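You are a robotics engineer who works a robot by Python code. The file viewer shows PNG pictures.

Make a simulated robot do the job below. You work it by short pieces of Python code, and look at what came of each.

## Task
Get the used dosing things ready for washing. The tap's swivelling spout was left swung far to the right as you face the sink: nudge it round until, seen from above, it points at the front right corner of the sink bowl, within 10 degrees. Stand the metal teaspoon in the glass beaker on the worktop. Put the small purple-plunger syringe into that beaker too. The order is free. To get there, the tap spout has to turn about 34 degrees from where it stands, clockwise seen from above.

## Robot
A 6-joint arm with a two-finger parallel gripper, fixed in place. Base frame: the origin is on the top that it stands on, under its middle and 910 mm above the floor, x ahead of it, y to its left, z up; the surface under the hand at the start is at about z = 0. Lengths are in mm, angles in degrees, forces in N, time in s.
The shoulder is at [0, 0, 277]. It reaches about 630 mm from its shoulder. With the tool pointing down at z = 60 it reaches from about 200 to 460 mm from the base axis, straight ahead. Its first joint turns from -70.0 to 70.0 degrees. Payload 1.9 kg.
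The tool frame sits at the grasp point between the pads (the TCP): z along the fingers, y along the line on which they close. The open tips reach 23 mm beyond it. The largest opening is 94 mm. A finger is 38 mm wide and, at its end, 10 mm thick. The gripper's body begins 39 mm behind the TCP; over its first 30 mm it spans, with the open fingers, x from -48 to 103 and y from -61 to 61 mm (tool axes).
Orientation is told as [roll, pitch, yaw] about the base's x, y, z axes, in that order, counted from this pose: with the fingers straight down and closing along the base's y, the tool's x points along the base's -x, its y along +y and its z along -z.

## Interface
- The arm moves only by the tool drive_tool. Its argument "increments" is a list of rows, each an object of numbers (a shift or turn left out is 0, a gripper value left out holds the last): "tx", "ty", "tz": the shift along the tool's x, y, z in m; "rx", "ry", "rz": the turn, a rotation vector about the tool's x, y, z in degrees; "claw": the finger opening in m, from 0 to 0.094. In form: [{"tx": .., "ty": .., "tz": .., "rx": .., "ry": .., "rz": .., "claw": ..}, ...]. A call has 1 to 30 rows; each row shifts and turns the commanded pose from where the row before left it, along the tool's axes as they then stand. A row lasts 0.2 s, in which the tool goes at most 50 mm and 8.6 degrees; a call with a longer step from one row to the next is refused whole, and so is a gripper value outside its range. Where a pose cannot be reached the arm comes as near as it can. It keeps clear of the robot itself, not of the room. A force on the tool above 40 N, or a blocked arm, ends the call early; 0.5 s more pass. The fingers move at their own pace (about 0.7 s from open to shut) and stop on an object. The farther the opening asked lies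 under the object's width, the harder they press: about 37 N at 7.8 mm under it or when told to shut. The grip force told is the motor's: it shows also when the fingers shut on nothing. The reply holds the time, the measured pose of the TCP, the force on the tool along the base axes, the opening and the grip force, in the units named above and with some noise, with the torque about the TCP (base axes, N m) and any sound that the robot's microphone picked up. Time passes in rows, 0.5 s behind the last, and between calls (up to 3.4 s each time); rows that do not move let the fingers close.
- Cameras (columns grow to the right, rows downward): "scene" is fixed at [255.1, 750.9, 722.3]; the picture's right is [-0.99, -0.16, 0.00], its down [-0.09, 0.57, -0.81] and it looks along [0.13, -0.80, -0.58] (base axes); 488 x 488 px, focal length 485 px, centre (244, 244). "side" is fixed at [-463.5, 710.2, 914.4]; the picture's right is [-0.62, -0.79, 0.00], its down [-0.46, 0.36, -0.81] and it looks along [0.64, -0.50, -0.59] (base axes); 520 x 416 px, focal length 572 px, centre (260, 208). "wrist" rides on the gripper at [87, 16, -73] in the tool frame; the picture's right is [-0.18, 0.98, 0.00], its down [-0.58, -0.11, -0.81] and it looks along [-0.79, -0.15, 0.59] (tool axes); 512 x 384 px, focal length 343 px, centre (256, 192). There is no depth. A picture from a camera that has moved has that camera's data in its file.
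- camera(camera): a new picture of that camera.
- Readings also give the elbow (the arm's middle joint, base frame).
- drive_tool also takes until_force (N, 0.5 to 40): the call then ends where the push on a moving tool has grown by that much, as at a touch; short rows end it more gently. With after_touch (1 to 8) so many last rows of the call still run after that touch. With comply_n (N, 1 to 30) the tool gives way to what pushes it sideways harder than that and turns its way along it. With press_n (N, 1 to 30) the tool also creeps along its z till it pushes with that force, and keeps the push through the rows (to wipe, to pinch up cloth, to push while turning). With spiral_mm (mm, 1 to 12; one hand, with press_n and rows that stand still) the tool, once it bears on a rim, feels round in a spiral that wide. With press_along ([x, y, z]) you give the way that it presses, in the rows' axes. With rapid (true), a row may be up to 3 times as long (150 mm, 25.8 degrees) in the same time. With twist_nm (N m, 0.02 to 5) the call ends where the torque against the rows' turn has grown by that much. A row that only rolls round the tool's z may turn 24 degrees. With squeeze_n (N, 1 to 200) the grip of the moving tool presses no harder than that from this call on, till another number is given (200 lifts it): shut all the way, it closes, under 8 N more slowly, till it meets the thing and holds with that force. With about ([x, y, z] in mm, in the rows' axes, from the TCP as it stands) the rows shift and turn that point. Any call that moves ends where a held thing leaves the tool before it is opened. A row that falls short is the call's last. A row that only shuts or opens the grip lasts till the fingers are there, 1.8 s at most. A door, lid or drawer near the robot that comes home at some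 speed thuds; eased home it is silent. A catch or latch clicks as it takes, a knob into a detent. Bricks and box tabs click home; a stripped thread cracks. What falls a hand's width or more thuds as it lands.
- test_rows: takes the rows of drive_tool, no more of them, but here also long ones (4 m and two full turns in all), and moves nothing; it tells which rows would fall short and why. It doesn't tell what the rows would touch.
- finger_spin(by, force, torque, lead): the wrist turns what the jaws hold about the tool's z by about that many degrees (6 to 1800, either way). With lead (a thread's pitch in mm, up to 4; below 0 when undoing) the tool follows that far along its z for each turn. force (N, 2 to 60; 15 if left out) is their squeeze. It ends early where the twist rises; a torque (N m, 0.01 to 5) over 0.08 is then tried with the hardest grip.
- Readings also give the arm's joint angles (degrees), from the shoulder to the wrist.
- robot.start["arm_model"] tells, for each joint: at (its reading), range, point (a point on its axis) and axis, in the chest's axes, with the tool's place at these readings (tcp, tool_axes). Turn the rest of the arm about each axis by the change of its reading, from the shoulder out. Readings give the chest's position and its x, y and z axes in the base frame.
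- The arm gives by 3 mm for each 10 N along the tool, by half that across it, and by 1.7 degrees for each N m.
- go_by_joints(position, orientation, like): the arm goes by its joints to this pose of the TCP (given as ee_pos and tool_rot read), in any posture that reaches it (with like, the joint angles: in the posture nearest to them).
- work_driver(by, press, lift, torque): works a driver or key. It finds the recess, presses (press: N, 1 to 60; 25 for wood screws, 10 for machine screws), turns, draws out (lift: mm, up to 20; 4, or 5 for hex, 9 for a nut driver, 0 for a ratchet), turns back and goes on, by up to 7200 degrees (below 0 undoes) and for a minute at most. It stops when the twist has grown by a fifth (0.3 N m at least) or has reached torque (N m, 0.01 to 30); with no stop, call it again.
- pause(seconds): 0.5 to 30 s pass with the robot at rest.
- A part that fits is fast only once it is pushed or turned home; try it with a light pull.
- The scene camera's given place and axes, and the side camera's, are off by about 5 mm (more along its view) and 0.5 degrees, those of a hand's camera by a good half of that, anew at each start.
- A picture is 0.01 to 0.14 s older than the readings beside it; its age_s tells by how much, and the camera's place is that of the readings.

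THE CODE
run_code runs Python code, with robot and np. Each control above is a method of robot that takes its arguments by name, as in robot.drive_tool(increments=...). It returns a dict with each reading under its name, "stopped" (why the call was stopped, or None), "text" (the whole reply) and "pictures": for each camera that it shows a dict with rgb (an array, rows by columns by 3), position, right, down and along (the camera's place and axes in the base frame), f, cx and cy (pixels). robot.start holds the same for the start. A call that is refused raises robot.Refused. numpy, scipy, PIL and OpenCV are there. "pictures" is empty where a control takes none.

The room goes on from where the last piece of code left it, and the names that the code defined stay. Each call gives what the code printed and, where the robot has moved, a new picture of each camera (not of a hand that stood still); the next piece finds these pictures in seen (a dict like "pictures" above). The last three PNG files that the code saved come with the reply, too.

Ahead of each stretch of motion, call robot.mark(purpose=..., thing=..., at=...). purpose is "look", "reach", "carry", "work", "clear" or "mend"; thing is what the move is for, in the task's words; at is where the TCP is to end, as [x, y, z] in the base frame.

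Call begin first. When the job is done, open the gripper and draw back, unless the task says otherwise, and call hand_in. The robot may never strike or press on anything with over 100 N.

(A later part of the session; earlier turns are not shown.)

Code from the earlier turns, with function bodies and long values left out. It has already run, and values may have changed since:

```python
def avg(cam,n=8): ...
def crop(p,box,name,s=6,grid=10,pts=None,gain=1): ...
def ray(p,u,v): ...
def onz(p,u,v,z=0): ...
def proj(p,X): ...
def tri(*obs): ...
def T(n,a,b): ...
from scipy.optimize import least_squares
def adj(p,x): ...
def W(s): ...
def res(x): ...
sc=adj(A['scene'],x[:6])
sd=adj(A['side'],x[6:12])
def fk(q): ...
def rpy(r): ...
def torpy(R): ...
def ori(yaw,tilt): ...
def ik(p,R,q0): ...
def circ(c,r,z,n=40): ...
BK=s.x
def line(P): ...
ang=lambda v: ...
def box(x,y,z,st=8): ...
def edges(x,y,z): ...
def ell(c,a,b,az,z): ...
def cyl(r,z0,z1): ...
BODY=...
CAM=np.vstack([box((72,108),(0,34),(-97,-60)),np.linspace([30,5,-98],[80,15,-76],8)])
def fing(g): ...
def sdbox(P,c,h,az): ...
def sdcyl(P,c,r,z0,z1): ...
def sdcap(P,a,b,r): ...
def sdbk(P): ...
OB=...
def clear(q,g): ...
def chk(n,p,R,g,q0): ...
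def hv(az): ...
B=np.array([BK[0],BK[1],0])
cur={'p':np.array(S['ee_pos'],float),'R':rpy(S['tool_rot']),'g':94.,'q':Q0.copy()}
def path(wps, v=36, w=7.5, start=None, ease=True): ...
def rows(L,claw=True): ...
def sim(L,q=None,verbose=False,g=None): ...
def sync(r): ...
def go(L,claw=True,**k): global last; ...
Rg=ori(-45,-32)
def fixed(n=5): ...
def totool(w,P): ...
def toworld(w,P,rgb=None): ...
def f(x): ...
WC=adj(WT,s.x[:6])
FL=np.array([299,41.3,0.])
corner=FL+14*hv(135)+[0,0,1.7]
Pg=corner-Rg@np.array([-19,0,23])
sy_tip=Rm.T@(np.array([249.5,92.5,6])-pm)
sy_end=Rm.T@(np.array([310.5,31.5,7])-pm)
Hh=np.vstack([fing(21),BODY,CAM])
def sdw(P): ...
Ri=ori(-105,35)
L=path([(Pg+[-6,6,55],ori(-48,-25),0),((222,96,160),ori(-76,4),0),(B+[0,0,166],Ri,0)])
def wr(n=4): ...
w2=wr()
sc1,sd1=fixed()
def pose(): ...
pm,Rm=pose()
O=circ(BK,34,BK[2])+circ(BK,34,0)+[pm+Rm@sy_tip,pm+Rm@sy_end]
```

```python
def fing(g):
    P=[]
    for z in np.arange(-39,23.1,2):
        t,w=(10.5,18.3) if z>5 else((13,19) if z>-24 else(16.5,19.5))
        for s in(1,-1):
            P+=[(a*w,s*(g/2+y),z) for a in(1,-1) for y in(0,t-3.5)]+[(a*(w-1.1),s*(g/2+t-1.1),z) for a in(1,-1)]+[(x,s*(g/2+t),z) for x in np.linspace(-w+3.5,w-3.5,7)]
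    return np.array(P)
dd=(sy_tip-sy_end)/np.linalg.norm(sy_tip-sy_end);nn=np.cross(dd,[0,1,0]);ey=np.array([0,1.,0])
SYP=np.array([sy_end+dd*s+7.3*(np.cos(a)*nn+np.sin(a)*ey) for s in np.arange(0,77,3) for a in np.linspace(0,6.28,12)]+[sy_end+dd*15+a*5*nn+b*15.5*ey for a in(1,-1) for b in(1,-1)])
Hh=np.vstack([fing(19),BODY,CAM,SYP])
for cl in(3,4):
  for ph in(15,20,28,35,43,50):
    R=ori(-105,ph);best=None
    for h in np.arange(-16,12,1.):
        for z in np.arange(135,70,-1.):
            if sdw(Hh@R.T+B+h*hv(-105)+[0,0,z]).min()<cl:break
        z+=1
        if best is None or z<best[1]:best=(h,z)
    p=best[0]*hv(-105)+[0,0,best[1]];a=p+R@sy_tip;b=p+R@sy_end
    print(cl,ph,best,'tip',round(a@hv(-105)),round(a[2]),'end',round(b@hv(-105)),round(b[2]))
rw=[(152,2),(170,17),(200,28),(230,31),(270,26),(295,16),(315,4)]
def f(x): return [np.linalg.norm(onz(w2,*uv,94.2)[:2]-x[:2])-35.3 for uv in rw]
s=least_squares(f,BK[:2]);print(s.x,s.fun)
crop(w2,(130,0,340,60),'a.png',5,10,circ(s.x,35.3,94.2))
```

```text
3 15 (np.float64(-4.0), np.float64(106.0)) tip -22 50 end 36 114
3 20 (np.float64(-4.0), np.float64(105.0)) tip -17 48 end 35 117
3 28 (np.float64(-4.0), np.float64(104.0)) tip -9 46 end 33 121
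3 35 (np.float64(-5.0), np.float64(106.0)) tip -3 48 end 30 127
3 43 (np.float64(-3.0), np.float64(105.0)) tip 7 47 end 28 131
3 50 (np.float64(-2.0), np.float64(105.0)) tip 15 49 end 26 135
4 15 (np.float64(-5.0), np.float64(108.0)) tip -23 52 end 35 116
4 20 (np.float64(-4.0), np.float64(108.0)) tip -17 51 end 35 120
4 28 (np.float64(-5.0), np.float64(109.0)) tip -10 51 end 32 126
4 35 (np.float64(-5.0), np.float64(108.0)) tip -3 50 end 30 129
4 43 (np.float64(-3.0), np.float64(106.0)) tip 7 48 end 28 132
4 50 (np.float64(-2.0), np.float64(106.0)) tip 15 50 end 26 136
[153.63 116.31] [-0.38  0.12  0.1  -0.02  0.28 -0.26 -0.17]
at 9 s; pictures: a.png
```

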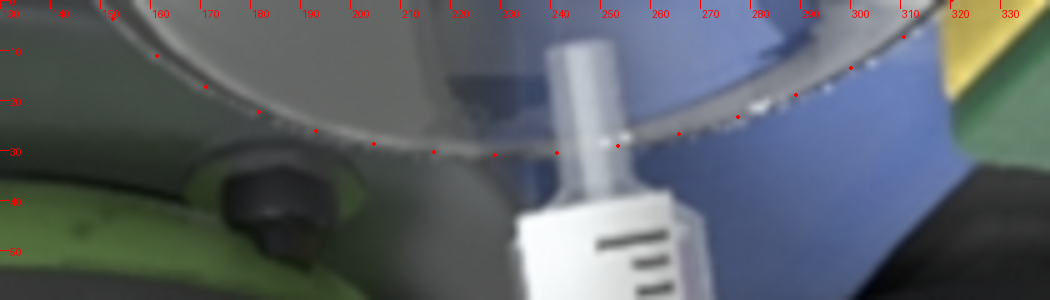

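```python
BK[:2]=[153.4,118.0];B=np.array([BK[0],BK[1],0])
Ri=ori(-105,39);h=-11
Hh=np.vstack([fing(19.5),BODY,CAM,SYP])
for z in np.arange(135,70,-1.):
    if sdw(Hh@Ri.T+B+h*hv(-105)+[0,0,z]).min()<3.5:break
z+=1;Pi=B+h*hv(-105)+[0,0,z];print(Pi)
robot.mark(purpose='carry',thing='small purple-plunger syringe',at=[float(a) for a in Pi])
L=path([(Pi,Ri,0)],v=16)
r=go(L,claw=False)
w2=wr();sc1,sd1=fixed();pm,Rm=pose()
O=circ(BK,35.3,BK[2])+[pm+Rm@sy_tip,pm+Rm@sy_end]
crop(w2,(0,0,512,384),'a.png',2,20,O);crop(sd1,(245,220,345,345),'c.png',7,10,O)
```

```text
[156.25 128.63 114.  ]
time: 10.2
ee_pos: [158.5, 127.7, 113.5]
tool_rot: [0.0, -38.6, -105.0]
wrist_force: [0.1, 0.1, -0.4]
torque: [0.01, 0.01, 0.02]
finger_gap: 12.8
grip_force: 21.3
joint angles: [-51.1, 48.5, 0.0, 113.6, -35.6, 65.0, 153.5]
elbow: [130.1, 164.4, 431.4]
joints allow a turn about the tool's z of: [10.0, -320.0]
chest position: [0.2, -0.3, 277.2]
chest axes: [[1.0, 0.0, 0.0], [0.0, 1.0, 0.0], [0.0, 0.0, 1.0]]
stopped None off [ 2.25 -0.93 -0.5 ] [ 0.39 -0.1   0.  ]
at 10 s; pictures: scene, wrist, side, a.png, c.png
```

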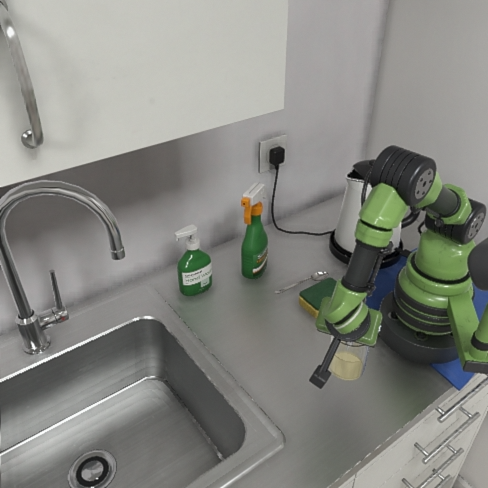

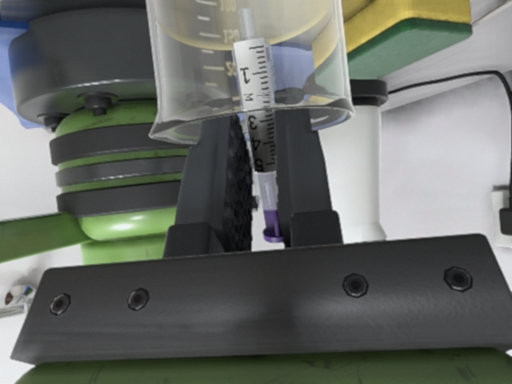

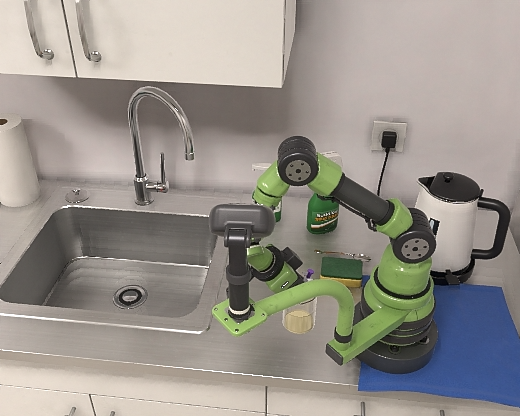

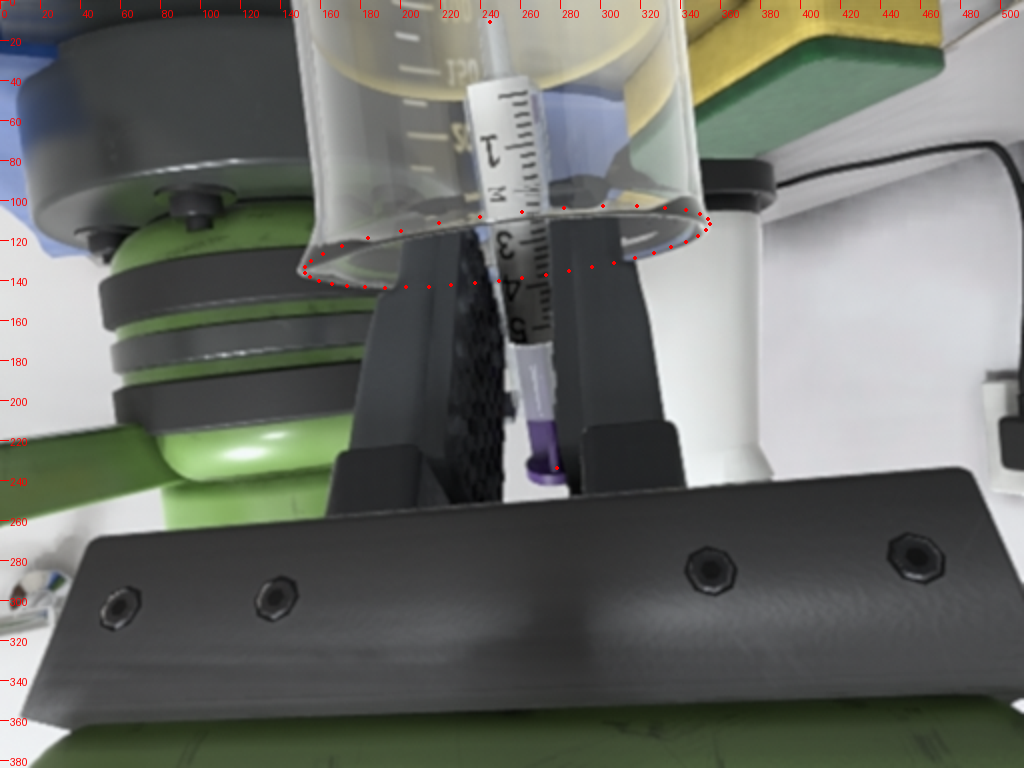

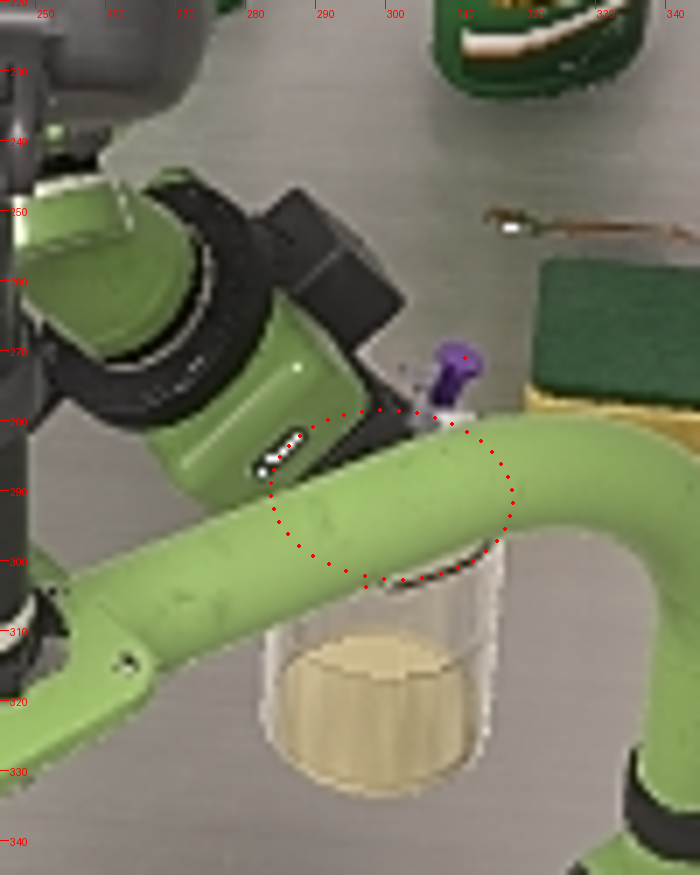

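```python
robot.mark(purpose='clear',thing='small purple-plunger syringe',at=[float(a) for a in Pi])
r=go([(Pi,Ri,19.5)])
w2=wr();sc1,sd1=fixed();pm,Rm=pose()
crop(sc1,(310,310,390,390),'b.png',10,10);crop(sd1,(265,260,345,345),'c.png',10,10)
```

```text
time: 10.8
ee_pos: [158.6, 127.8, 113.2]
tool_rot: [0.2, -39.1, -105.1]
wrist_force: [1.0, -0.1, -0.1]
mean force: [-0.1, -0.19, -0.14]
torque: [-0.03, 0.0, 0.0]
finger_gap: 19.5
grip_force: 0.1
joint angles: [-51.2, 48.8, 0.0, 113.3, -35.9, 65.5, 153.7]
elbow: [132.5, 161.9, 427.4]
joints allow a turn about the tool's z of: [10.0, -320.0]
chest position: [0.2, -0.3, 277.2]
chest axes: [[1.0, 0.0, 0.0], [0.0, 1.0, 0.0], [0.0, 0.0, 1.0]]
stopped None off [ 2.35 -0.83 -0.8 ] [-0.14 -0.12  0.03]
at 11 s; pictures: scene, wrist, side, b.png, c.png
```

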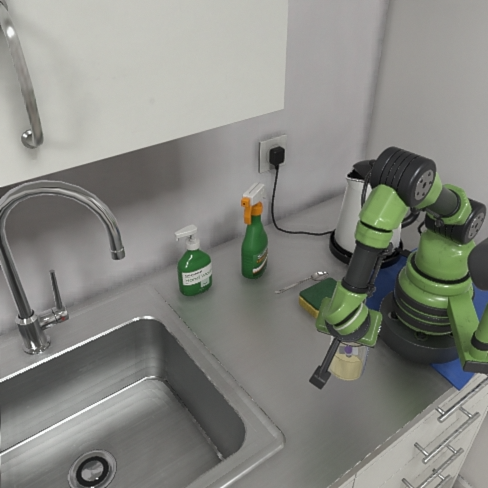

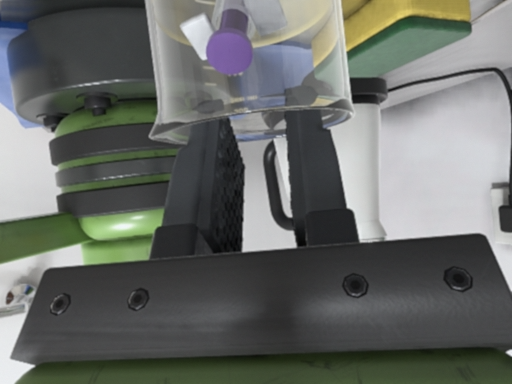

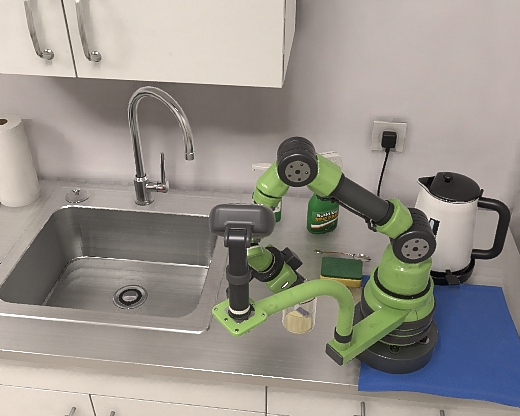

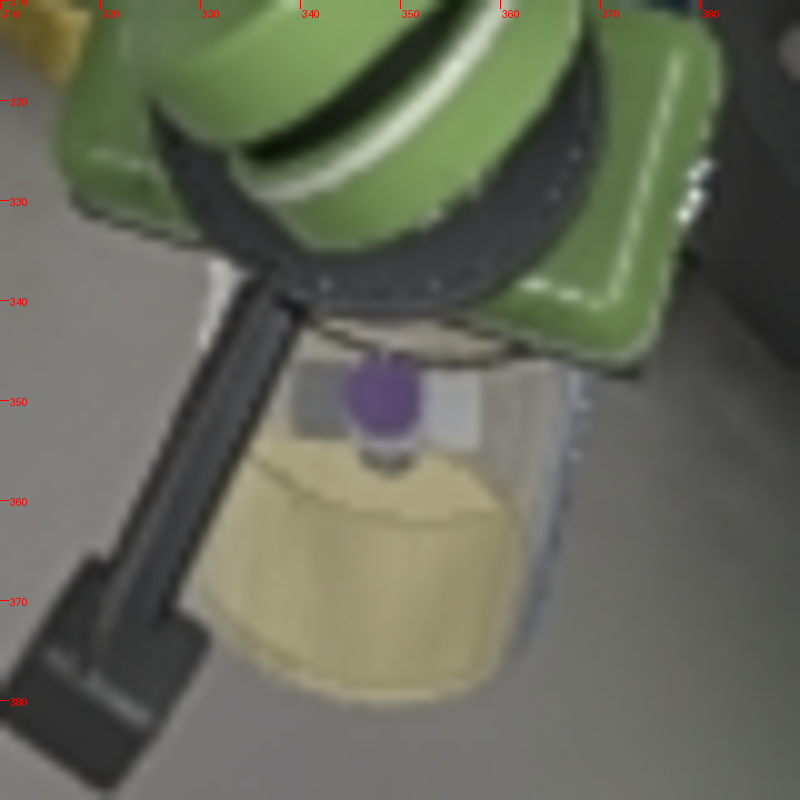

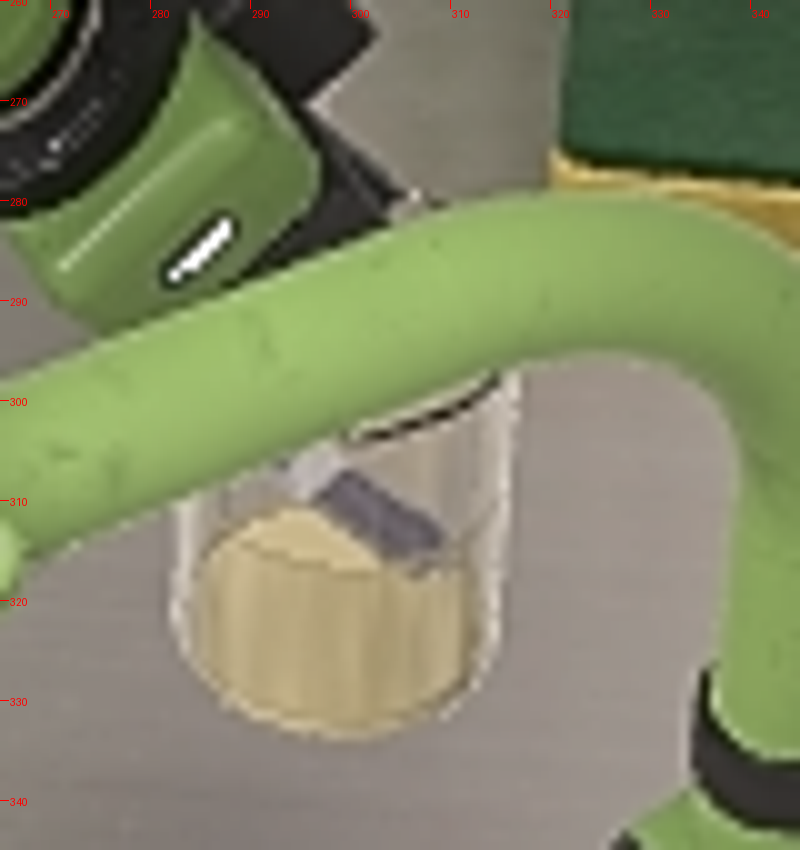

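```python
Rs=ori(-146.3,0);HE=np.array([307,-68,0.]);Ps=HE+36*hv(-146.3)
L=path([(Pi+[3,4,40],ori(-107,36),20),((228,5,135),ori(-130,13),26),(Ps+[-5,-1,64],Rs,30)])
sim(L,verbose=False)
print([clear(ik(p,R,cur['q'])[0],g)['beaker'] for p,R,g in L])
robot.mark(purpose='reach',thing='metal teaspoon',at=[float(Ps[0]),float(Ps[1]),25.])
r=go(L)
w3=wr();sc1,sd1=fixed();pm,Rm=pose()
O=[np.array([306.9,-68,2.3]),np.array([191,-145.3,10]),Ps+[0,0,5]]
crop(w3,(0,0,512,384),'a.png',2,20,O)
O=list(edges((-25,25),(-61,61),(-57,-39))@Rm.T+pm)+ell((361,-142),42,25,68,3)
crop(sc1,(220,180,390,390),'b.png',5,10,O);crop(sd1,(265,150,390,345),'c.png',5,10,O)
```

```text
11 rows err 0.0 dq [10.  6.  5.  7.  9.  6.] q [ 18.  51. 116.  -4.  16. 124.] {'table': (41, 'fing', 10), 'spray': (11, 'body', 10), 'sponge': (19, 'fing', 10), 'beaker': (10, 'fing', 0)}
[(10, 'fing'), (30, 'fing'), (28, 'fing'), (24, 'fing'), (32, 'fing'), (59, 'fing'), (84, 'body'), (97, 'body'), (115, 'body'), (132, 'body'), (142, 'body')]
time: 13.7
ee_pos: [269.6, -87.8, 64.3]
tool_rot: [-0.3, 0.2, -146.4]
wrist_force: [0.2, 0.7, -1.0]
torque: [-0.02, 0.0, -0.01]
finger_gap: 28.9
grip_force: 0.0
joint angles: [18.2, 50.2, 0.0, 116.4, -2.5, 15.6, 123.0]
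elbow: [200.7, -69.5, 422.2]
joints allow a turn about the tool's z of: [50.0, -290.0]
chest position: [0.2, -0.3, 277.2]
chest axes: [[1.0, 0.0, 0.0], [0.0, 1.0, 0.0], [0.0, 0.0, 1.0]]
stopped None off [-2.45  1.17  0.3 ] [ 0.36 -0.   -0.1 ]
at 14 s; pictures: scene, wrist, side, a.png, b.png, c.png
```

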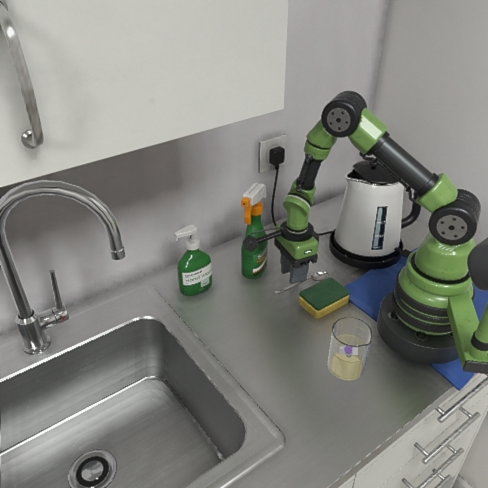

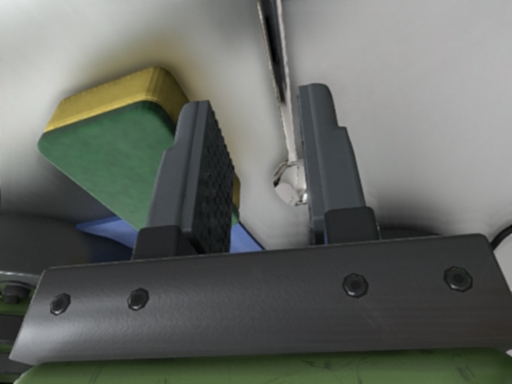

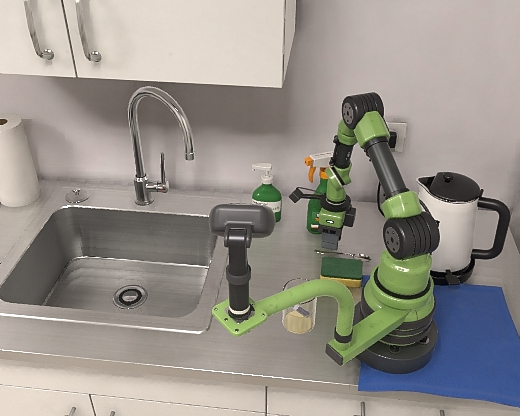

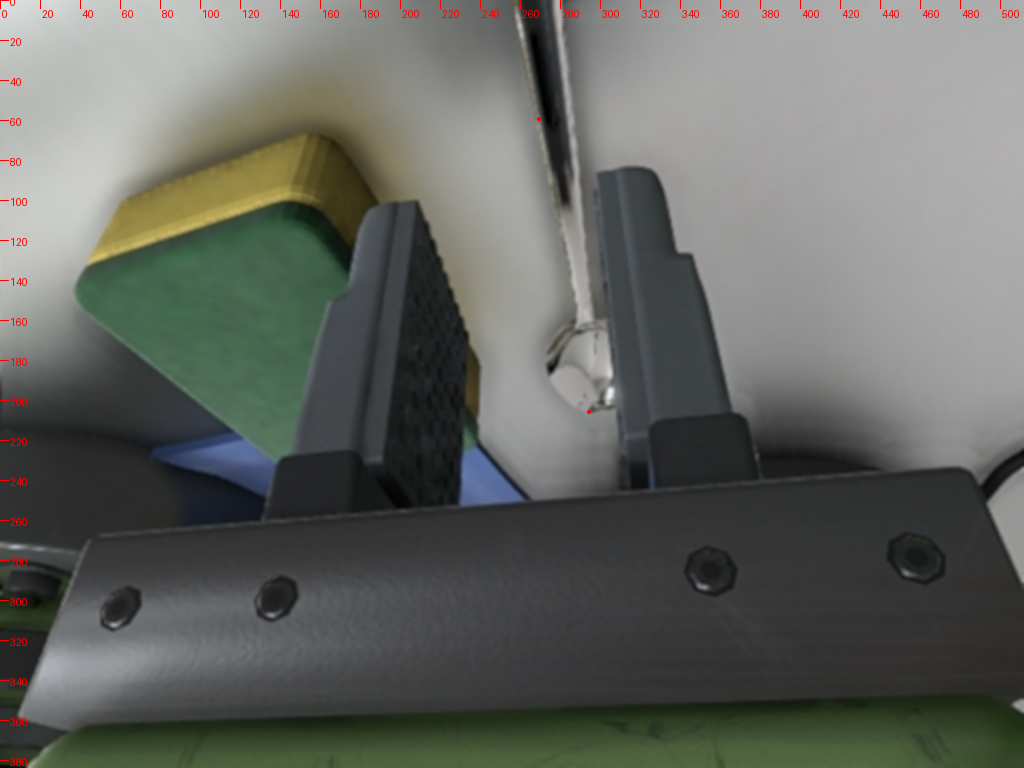

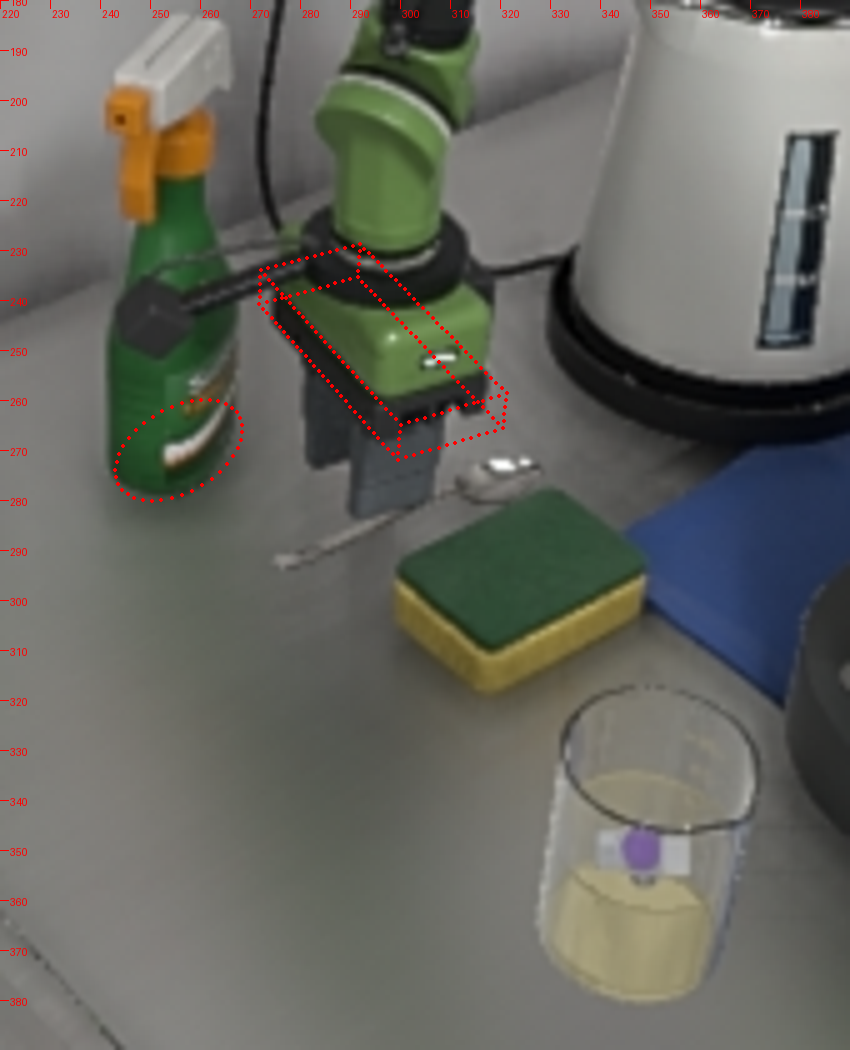

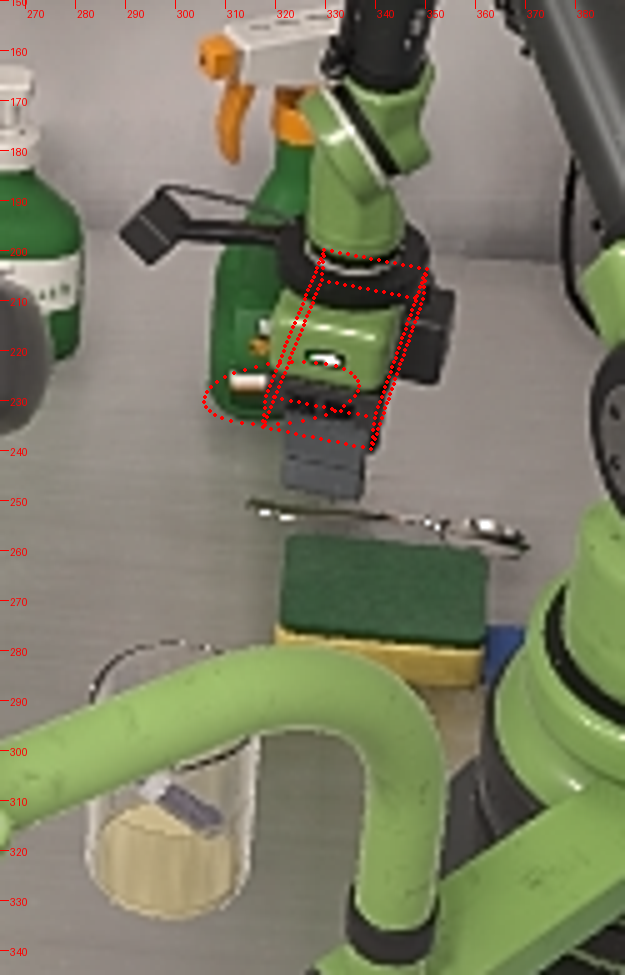

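```python
cs=[(269.7,2),(274.3,40),(277.5,60),(283.5,100),(289.3,140),(292.3,159),(298,204)]
for uv,z in zip(cs,(5,7,8,10,10,8,10)):
    a=onz(w3,*uv,z);print(uv,a,round((a-HE)@hv(-146.3),1),round((a-HE)@hv(-56.3),1))
c,d=line([onz(w3,*uv,z) for uv,z in zip(cs,(5,7,8,10,10,8,10))]);print(c,ang(d))
n=np.array([-d[1],d[0],0])
def onpl(p,u,v,c,n):
    o,e=ray(p,u,v);return o+e*((np.r_[c[:2],0]-o)@n)/(e@n)
for uv in[(275,292),(278,292),(285,289.3),(292,286),(300,282.7),(306,280),(311,277.8),(328.5,273.7)]:
    a=onpl(sc,*uv,c,n);print('sc',round((a-HE)@hv(-146.3),1),a[2].round(1))
for uv in[(314.3,251),(318,251.6),(325,252.7),(335,253),(343,253.3),(350,254.8),(353,255.6),(371,259.5)]:
    a=onpl(sd,*uv,c,n);print('sd',round((a-HE)@hv(-146.3),1),a[2].round(1))
print('width',np.linalg.norm(onz(w3,257.5,3,5)-onz(w3,282,0,5)),np.linalg.norm(onz(w3,268.5,61,8)-onz(w3,286.5,59,8)),np.linalg.norm(onz(w3,277,101,10)-onz(w3,290,99,10)),2*np.linalg.norm(onz(w3,273,183,10)-onz(w3,295,180,10)))
print('plunger in beaker',tri((w2,229,51),(sc,348.3,349.7)))
print('barrel',tri((sc,348.6,353.5),(sd,306,314)))
crop(w3,(230,0,330,220),'a.png',5,10);crop(sc1,(265,260,345,305),'b.png',13,5);crop(sd1,(305,235,380,275),'c.png',14,5)
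```

```text
(269.7, 2) [298.02 -78.45   5.  ] 13.3 3.7
(274.3, 40) [286.56 -85.68   7.  ] 26.8 3.4
(277.5, 60) [279.82 -90.3    8.  ] 35.0 3.5
(283.5, 100) [ 264.14 -100.8    10.  ] 53.9 3.5
(289.3, 140) [ 242.9  -114.74   10.  ] 79.3 3.3
(292.3, 159) [ 228.86 -123.98    8.  ] 96.1 3.2
(298, 204) [ 194.16 -146.27   10.  ] 137.3 2.5
[ 256.35 -105.75] 213.2503142253838
sc 1.2 0.9
sc 8.9 -1.9
sc 26.7 -0.3
sc 44.6 3.1
sc 65.3 5.7
sc 80.9 8.3
sc 94.0 10.3
sc 141.7 6.3
sd -1.3 -2.1
sd 8.1 -1.5
sd 25.8 -0.3
sd 50.5 5.4
sd 70.1 9.8
sd 87.3 9.7
sd 94.8 9.2
sd 138.6 8.8
width 8.917648458326866 7.3570918284332 5.8615445247287035 26.08032846662953
plunger in beaker (array([159.5, 145.6,  75.7]), [1.0, 1.0])
barrel (array([150.4, 101.9,  17.8]), [0.0, 0.0])
at 14 s; pictures: a.png, b.png, c.png
```

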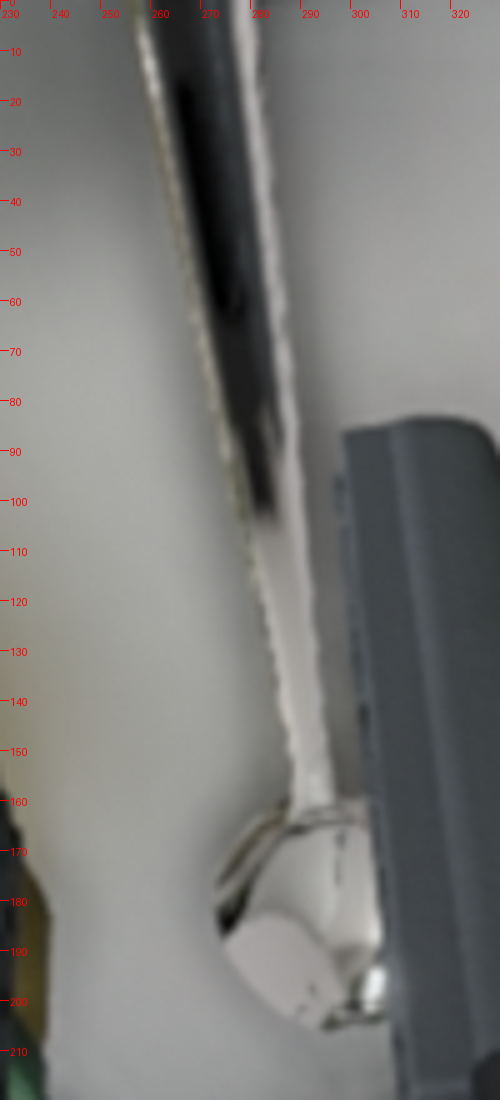

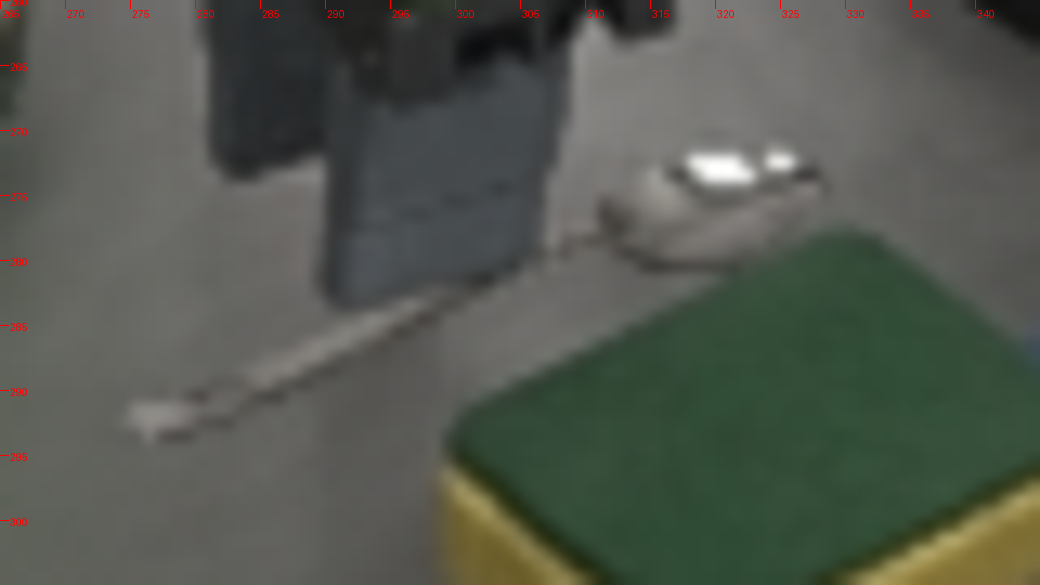

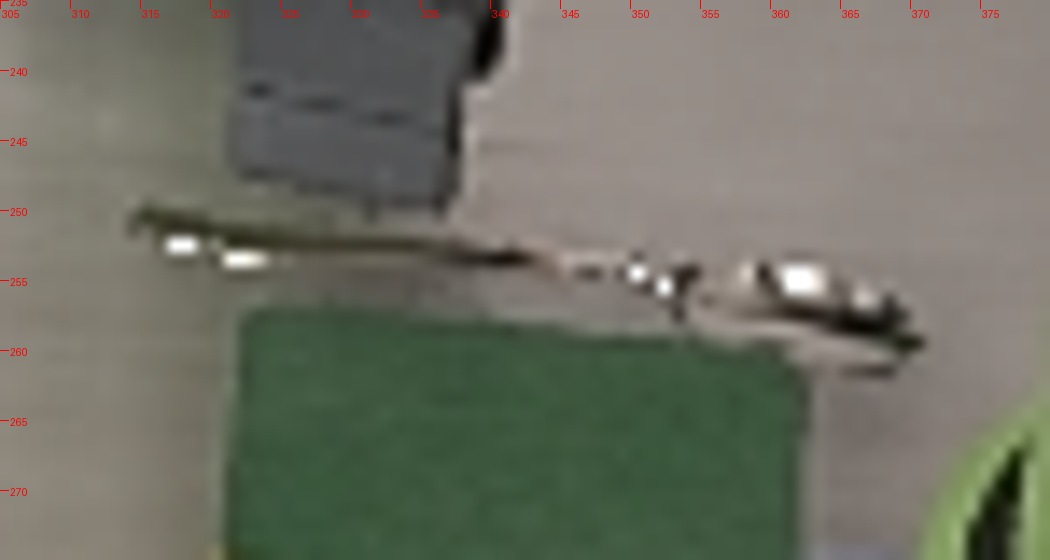

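```python
Rs=ori(-146.6,0);Ps=HE+40*hv(-146.3)+2.8*hv(-56.3)
robot.mark(purpose='reach',thing='metal teaspoon',at=[float(Ps[0]),float(Ps[1]),23.5])
L=[(Ps+[-1.5,1.2,50],Rs,26),(Ps+[0,0,36],Rs,22),(Ps+[0,0,28],Rs,22)]+[(Ps+[0,0,z],Rs,22) for z in(26.3,25,24,23.2,22.4,21.6,20.8,20)]
r=go(L,until_force=2.0)
sc1,sd1=fixed(3)
crop(sc1,(255,230,345,310),'b.png',10,5)
```

```text
time: 17.1
ee_pos: [275.7, -91.2, 21.8]
tool_rot: [0.0, 0.0, -146.5]
wrist_force: [0.6, 0.1, 0.4]
torque: [-0.01, -0.02, 0.01]
finger_gap: 21.8
grip_force: 0.0
joint angles: [18.6, 59.7, 0.0, 111.3, -2.6, 10.4, 125.3]
elbow: [220.5, -76.3, 382.5]
joints allow a turn about the tool's z of: [50.0, -300.0]
chest position: [0.2, -0.3, 277.2]
chest axes: [[1.0, 0.0, 0.0], [0.0, 1.0, 0.0], [0.0, 0.0, 1.0]]
stopped in row 10: the force on the tool changed by as much as was asked; the commanded pose now lies on the row's line, as far along as the tool got
stopped stopped in row 10: the force on the tool changed by as much as was asked; the commanded pose now lies on the row's line, as far along as the tool got off [0.42 1.32 1.8 ] [0.  0.  0.1]
at 17 s; pictures: scene, wrist, side, b.png
```

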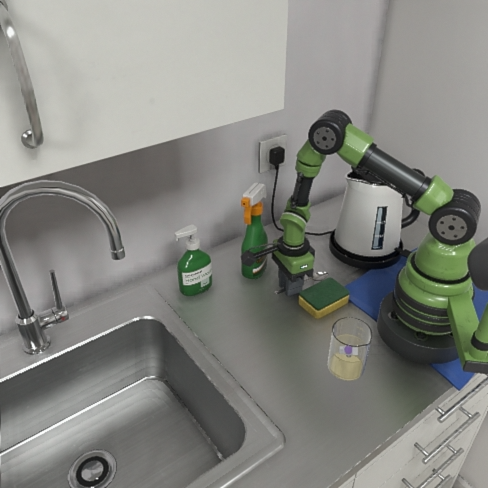

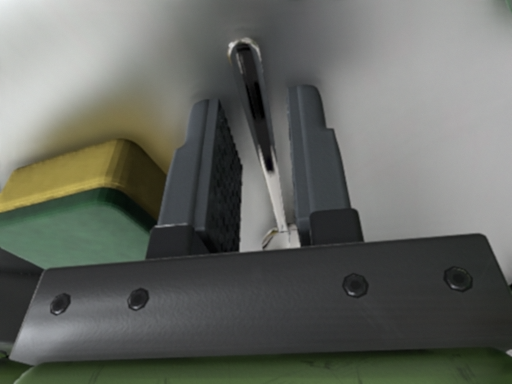

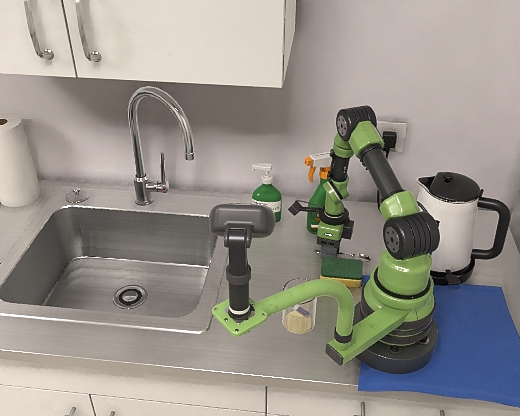

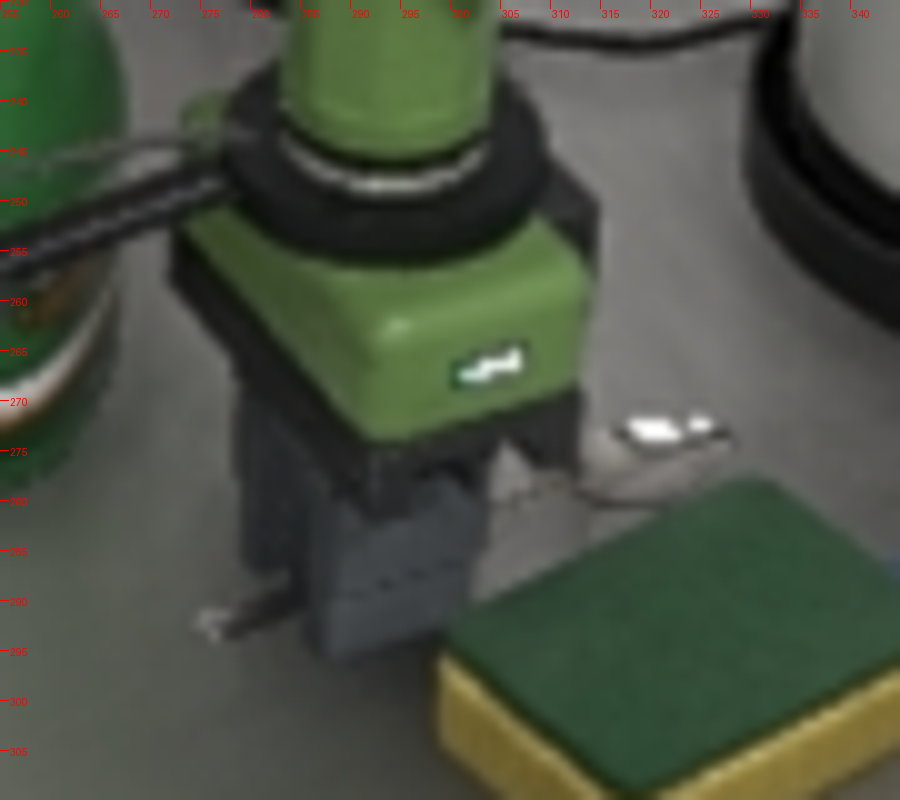

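```python
r=go([(cur['p']+[0,0,.3],cur['R'],0)],squeeze_n=35)
w4=wr();pm,Rm=pose()
print(onz(w4,246,39,2))
crop(w4,(180,20,340,260),'a.png',4,10)
```

```text
time: 17.7
ee_pos: [275.6, -91.2, 21.8]
tool_rot: [0.0, 0.0, -146.5]
wrist_force: [0.2, -0.8, -0.1]
torque: [0.02, -0.01, 0.02]
finger_gap: 7.5
grip_force: 36.9
joint angles: [18.6, 59.7, 0.0, 111.4, -2.5, 10.4, 125.2]
elbow: [220.5, -76.3, 382.5]
joints allow a turn about the tool's z of: [50.0, -300.0]
chest position: [0.2, -0.3, 277.2]
chest axes: [[1.0, 0.0, 0.0], [0.0, 1.0, 0.0], [0.0, 0.0, 1.0]]
stopped None off [-0.1  0.  -0.3] [0. 0. 0.]
[308.73 -71.91   2.  ]
at 18 s; pictures: scene, wrist, side, a.png
```

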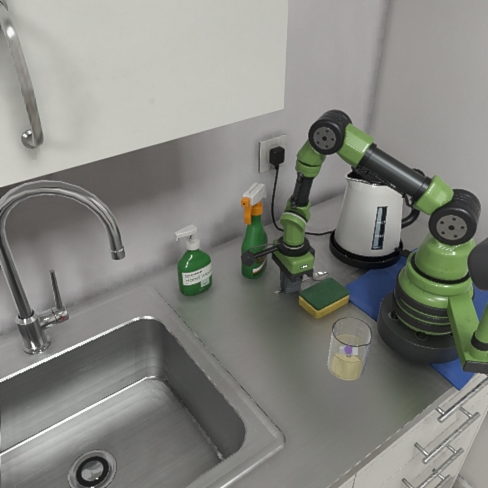

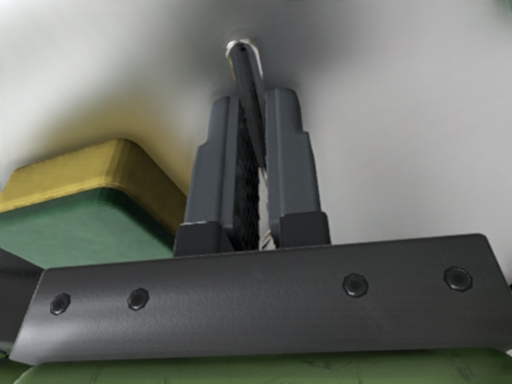

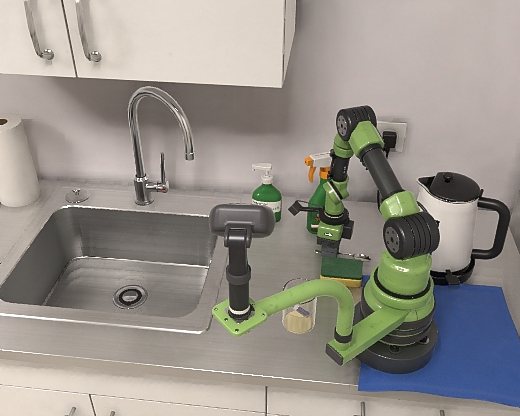

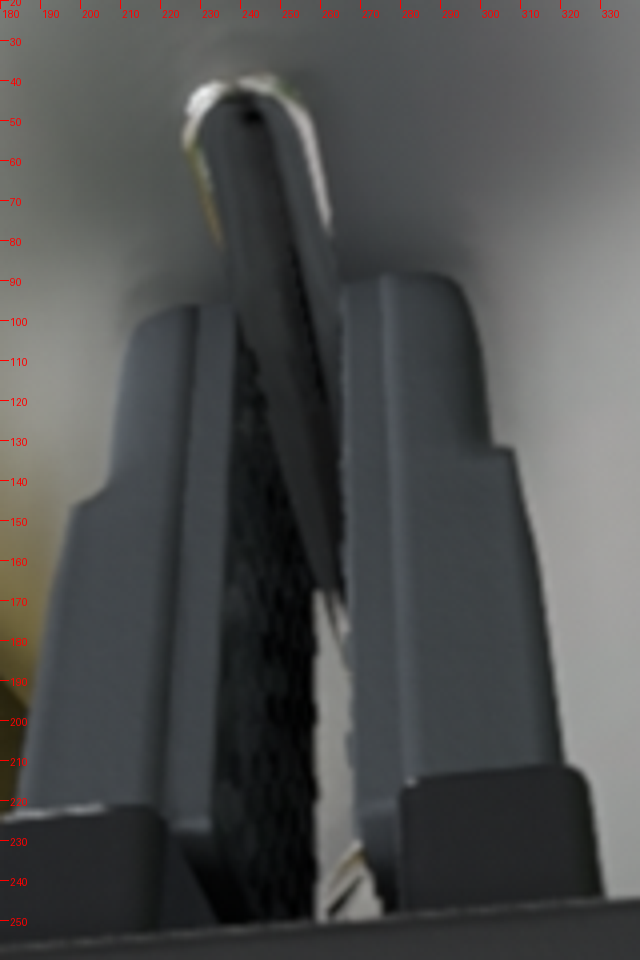

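```python
def spoon_pts():
    P=[]
    for x in np.arange(-56,39,2.):
        z=np.interp(x,[-56,-42,-10,12,30,38.5],[13,11,17,21,22,20]);w=np.interp(x,[-56,-15,25,38.5],[2.3,3,4.6,3])
        P+=[(x,-w,z),(x,w,z)]
    for rr in(0,.4,.7,.9,1):
        for a in np.linspace(0,6.28,24):P.append((-78+22.5*rr*np.cos(a),13.5*rr*np.sin(a),23-8.5*rr**2))
    return np.array(P)
SP=spoon_pts();sp_tip=np.array([-100.5,0,14.5])
sa,sb=np.array([159.5,145.6,75.7]),np.array([147.3,89,4]);sdv=(sb-sa)/np.linalg.norm(sb-sa);fc=sa+15*sdv
def sdsy(P): return np.minimum(sdcap(P,sa,sa+72*sdv,7.3),sdcap(P,fc-13*hv(-12),fc+13*hv(-12),5.5))
psi=167.5;e=hv(psi);lat=hv(77.5)
def sp_pose(lam,h,z,l=-3): R=ori(psi-180,-(90-lam));return B+h*e+l*lat+[0,0,z]-R@sp_tip,R
Hh=np.vstack([fing(14),BODY])
for lam in(14,18,22,25):
  for h in(-27,-25):
    for z in np.arange(40,3,-1.):
        p,R=sp_pose(lam,h,z)
        if sdw(Hh@R.T+p).min()<3.5:break
    p,R=sp_pose(lam,h,z+1);print(lam,h,z+1,p,'wall',sdw(SP@R.T+p).min().round(1),'syr',sdsy(SP@R.T+p).min().round(1))
Po,Ro=sp_pose(10,-21,112);print(Po)
L=path([(cur['p']+[-5,4,55],ori(-146,0),0),((245,-25,165),ori(-105,-25),0),((200,65,220),ori(-55,-58),0),(Po,Ro,0)],w=8)
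sim(L,g=8,verbose=True)
print([(round(float(sdcyl(SP@R.T+p,BK[:2],36,0,95).min())),round(float(OB['sponge'](SP@R.T+p).min()))) for p,R,g in L])
print(robot.test_rows(increments=rows(L,False))['text'])
```

```text
14 -27 16.0 [169.11 111.44 117.02] wall 3.6 syr 5.5
14 -25 15.0 [167.16 111.88 116.02] wall 5.3 syr 3.4
18 -27 14.0 [162.25 112.96 114.06] wall 4.1 syr 3.3
18 -25 14.0 [160.3  113.4  114.06] wall 5.9 syr 1.3
22 -27 12.0 [155.48 114.47 110.61] wall 4.4 syr 1.2
22 -25 11.0 [153.53 114.9  109.61] wall 6.2 syr -0.9
25 -27 15.0 [150.47 115.58 112.21] wall 4.5 syr -0.0
25 -25 19.0 [148.52 116.01 116.21] wall 6.4 syr -1.4
[170.16 111.21 213.49]
0 [274. -91.  39.] [ 18.  56. 113.  -3.  12. 125.]
1 [271. -88.  74.] [ 18.  48. 116.  -4.  17. 124.]
2 [267. -82.  96.] [ 19.  43. 120.   8.  19. 104.]
3 [264. -74. 113.] [ 20.  39. 122.  18.  22.  85.]
4 [260. -64. 128.] [ 21.  35. 124.  26.  26.  69.]
5 [255. -52. 141.] [ 22.  33. 126.  31.  30.  56.]
6 [251. -40. 152.] [ 22.  30. 127.  34.  35.  44.]
7 [246. -28. 162.] [ 22.  29. 128.  35.  40.  34.]
8 [241. -17. 172.] [ 22.  28. 127.  31.  48.  28.]
9 [236.  -5. 182.] [ 22.  28. 126.  27.  56.  24.]
10 [230.   7. 191.] [ 21.  28. 124.  23.  64.  19.]
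11 [224.  20. 200.] [ 19.  28. 123.  20.  71.  14.]
12 [218.  32. 208.] [ 17.  29. 121.  17.  78.   9.]
13 [211.  44. 214.] [ 15.  31. 120.  14.  85.   3.]
14 [206.  55. 219.] [ 13.  32. 118.  11.  90.  -3.]
15 [200.  65. 220.] [ 10.  35. 116.   8.  96.  -9.]
16 [195.  74. 220.] [  7.  38. 113.   4. 102. -12.]
17 [190.  82. 220.] [  3.  41. 111.  -1. 107. -15.]
18 [185.  90. 219.] [ -1.  44. 108.  -6. 114. -19.]
19 [180.  97. 218.] [ -4.  47. 105. -11. 120. -24.]
20 [176. 104. 217.] [ -8.  50. 102. -16. 126. -30.]
21 [172. 109. 215.] [-11.  53.  99. -21. 131. -35.]
22 [170. 111. 213.] [-13.  54.  98. -23. 134. -37.]
23 rows err 0.0 dq [ 4.  8.  3. 12.  8. 20.] q [-13.  54.  98. -23. 134. -37.] {'table': (16, 'fing', 0), 'spray': (9, 'body', 0), 'sponge': (26, 'fing', 0)}
[(200, 17), (196, 31), (186, 46), (174, 57), (160, 65), (147, 71), (136, 75), (127, 79), (121, 83), (118, 87), (117, 91), (116, 95), (113, 98), (100, 100), (86, 101), (73, 103), (61, 105), (49, 109), (38, 115), (27, 122), (21, 129), (18, 135), (17, 138)]
every row is in reach
at 18 s; pictures: scene, wrist, side
```

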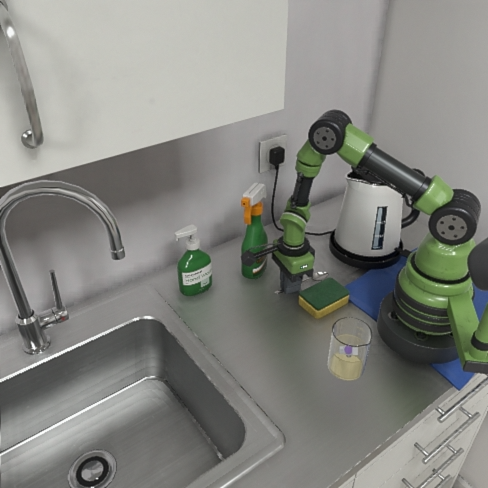

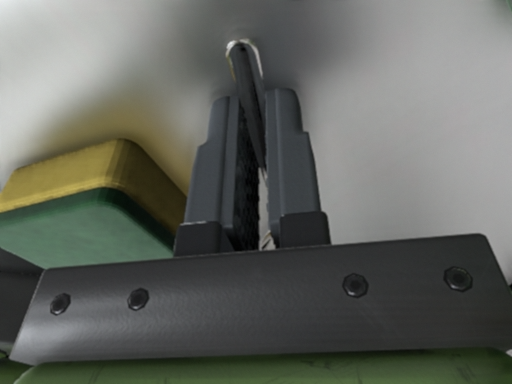

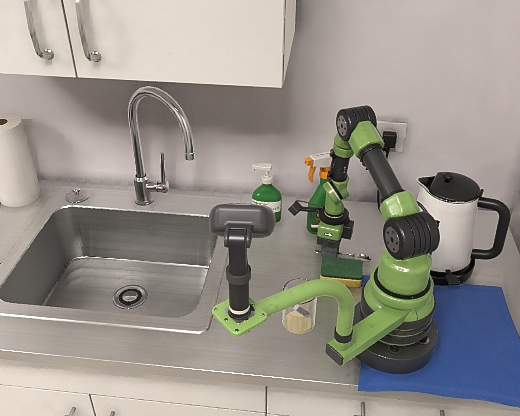

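```python
Po,Ro=sp_pose(18,-24,114);Pe,Re=sp_pose(19,-27,13)
L=path([(cur['p']+[-5,4,55],ori(-144,-1),0),((245,-25,165),ori(-105,-25),0),((197,68,216),ori(-55,-54),0),(Po,Ro,0)],w=8,v=32)
sim(L,g=8)
robot.mark(purpose='carry',thing='metal teaspoon',at=[float(a) for a in Pe])
r=go(L,claw=False)
w5=wr();sc1,sd1=fixed();pm,Rm=pose()
O=circ(BK,35.3,BK[2])+list(SP[-24:]@Rm.T+pm)+list(SP[:96:8]@Rm.T+pm)
crop(sc1,(300,230,410,390),'b.png',6,10,O);crop(sd1,(245,190,345,345),'c.png',6,10,O)
crop(sc1,(300,230,410,390),'a.png',6,10)
```

```text
22 rows err 0.0 dq [ 4.  7.  3. 11.  8. 20.] q [-14.  48. 104. -16. 121. -29.] {'table': (15, 'fing', 0), 'spray': (8, 'body', 0), 'sponge': (26, 'fing', 0)}
time: 22.6
ee_pos: [159.4, 111.6, 215.5]
tool_rot: [-0.2, 71.8, -13.1]
wrist_force: [0.6, -0.1, 0.7]
torque: [0.02, -0.02, 0.01]
finger_gap: 7.5
grip_force: 37.1
joint angles: [-13.8, 47.2, 0.0, 104.3, -15.6, 120.3, -28.5]
elbow: [198.7, 49.0, 434.0]
joints allow a turn about the tool's z of: [200.0, -140.0]
chest position: [0.2, -0.3, 277.2]
chest axes: [[1.0, 0.0, 0.0], [0.0, 1.0, 0.0], [0.0, 0.0, 1.0]]
stopped None off [ 0.07 -2.01  1.44] [-0.1  -0.18 -0.41]
at 23 s; pictures: scene, wrist, side, b.png, c.png, a.png
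```

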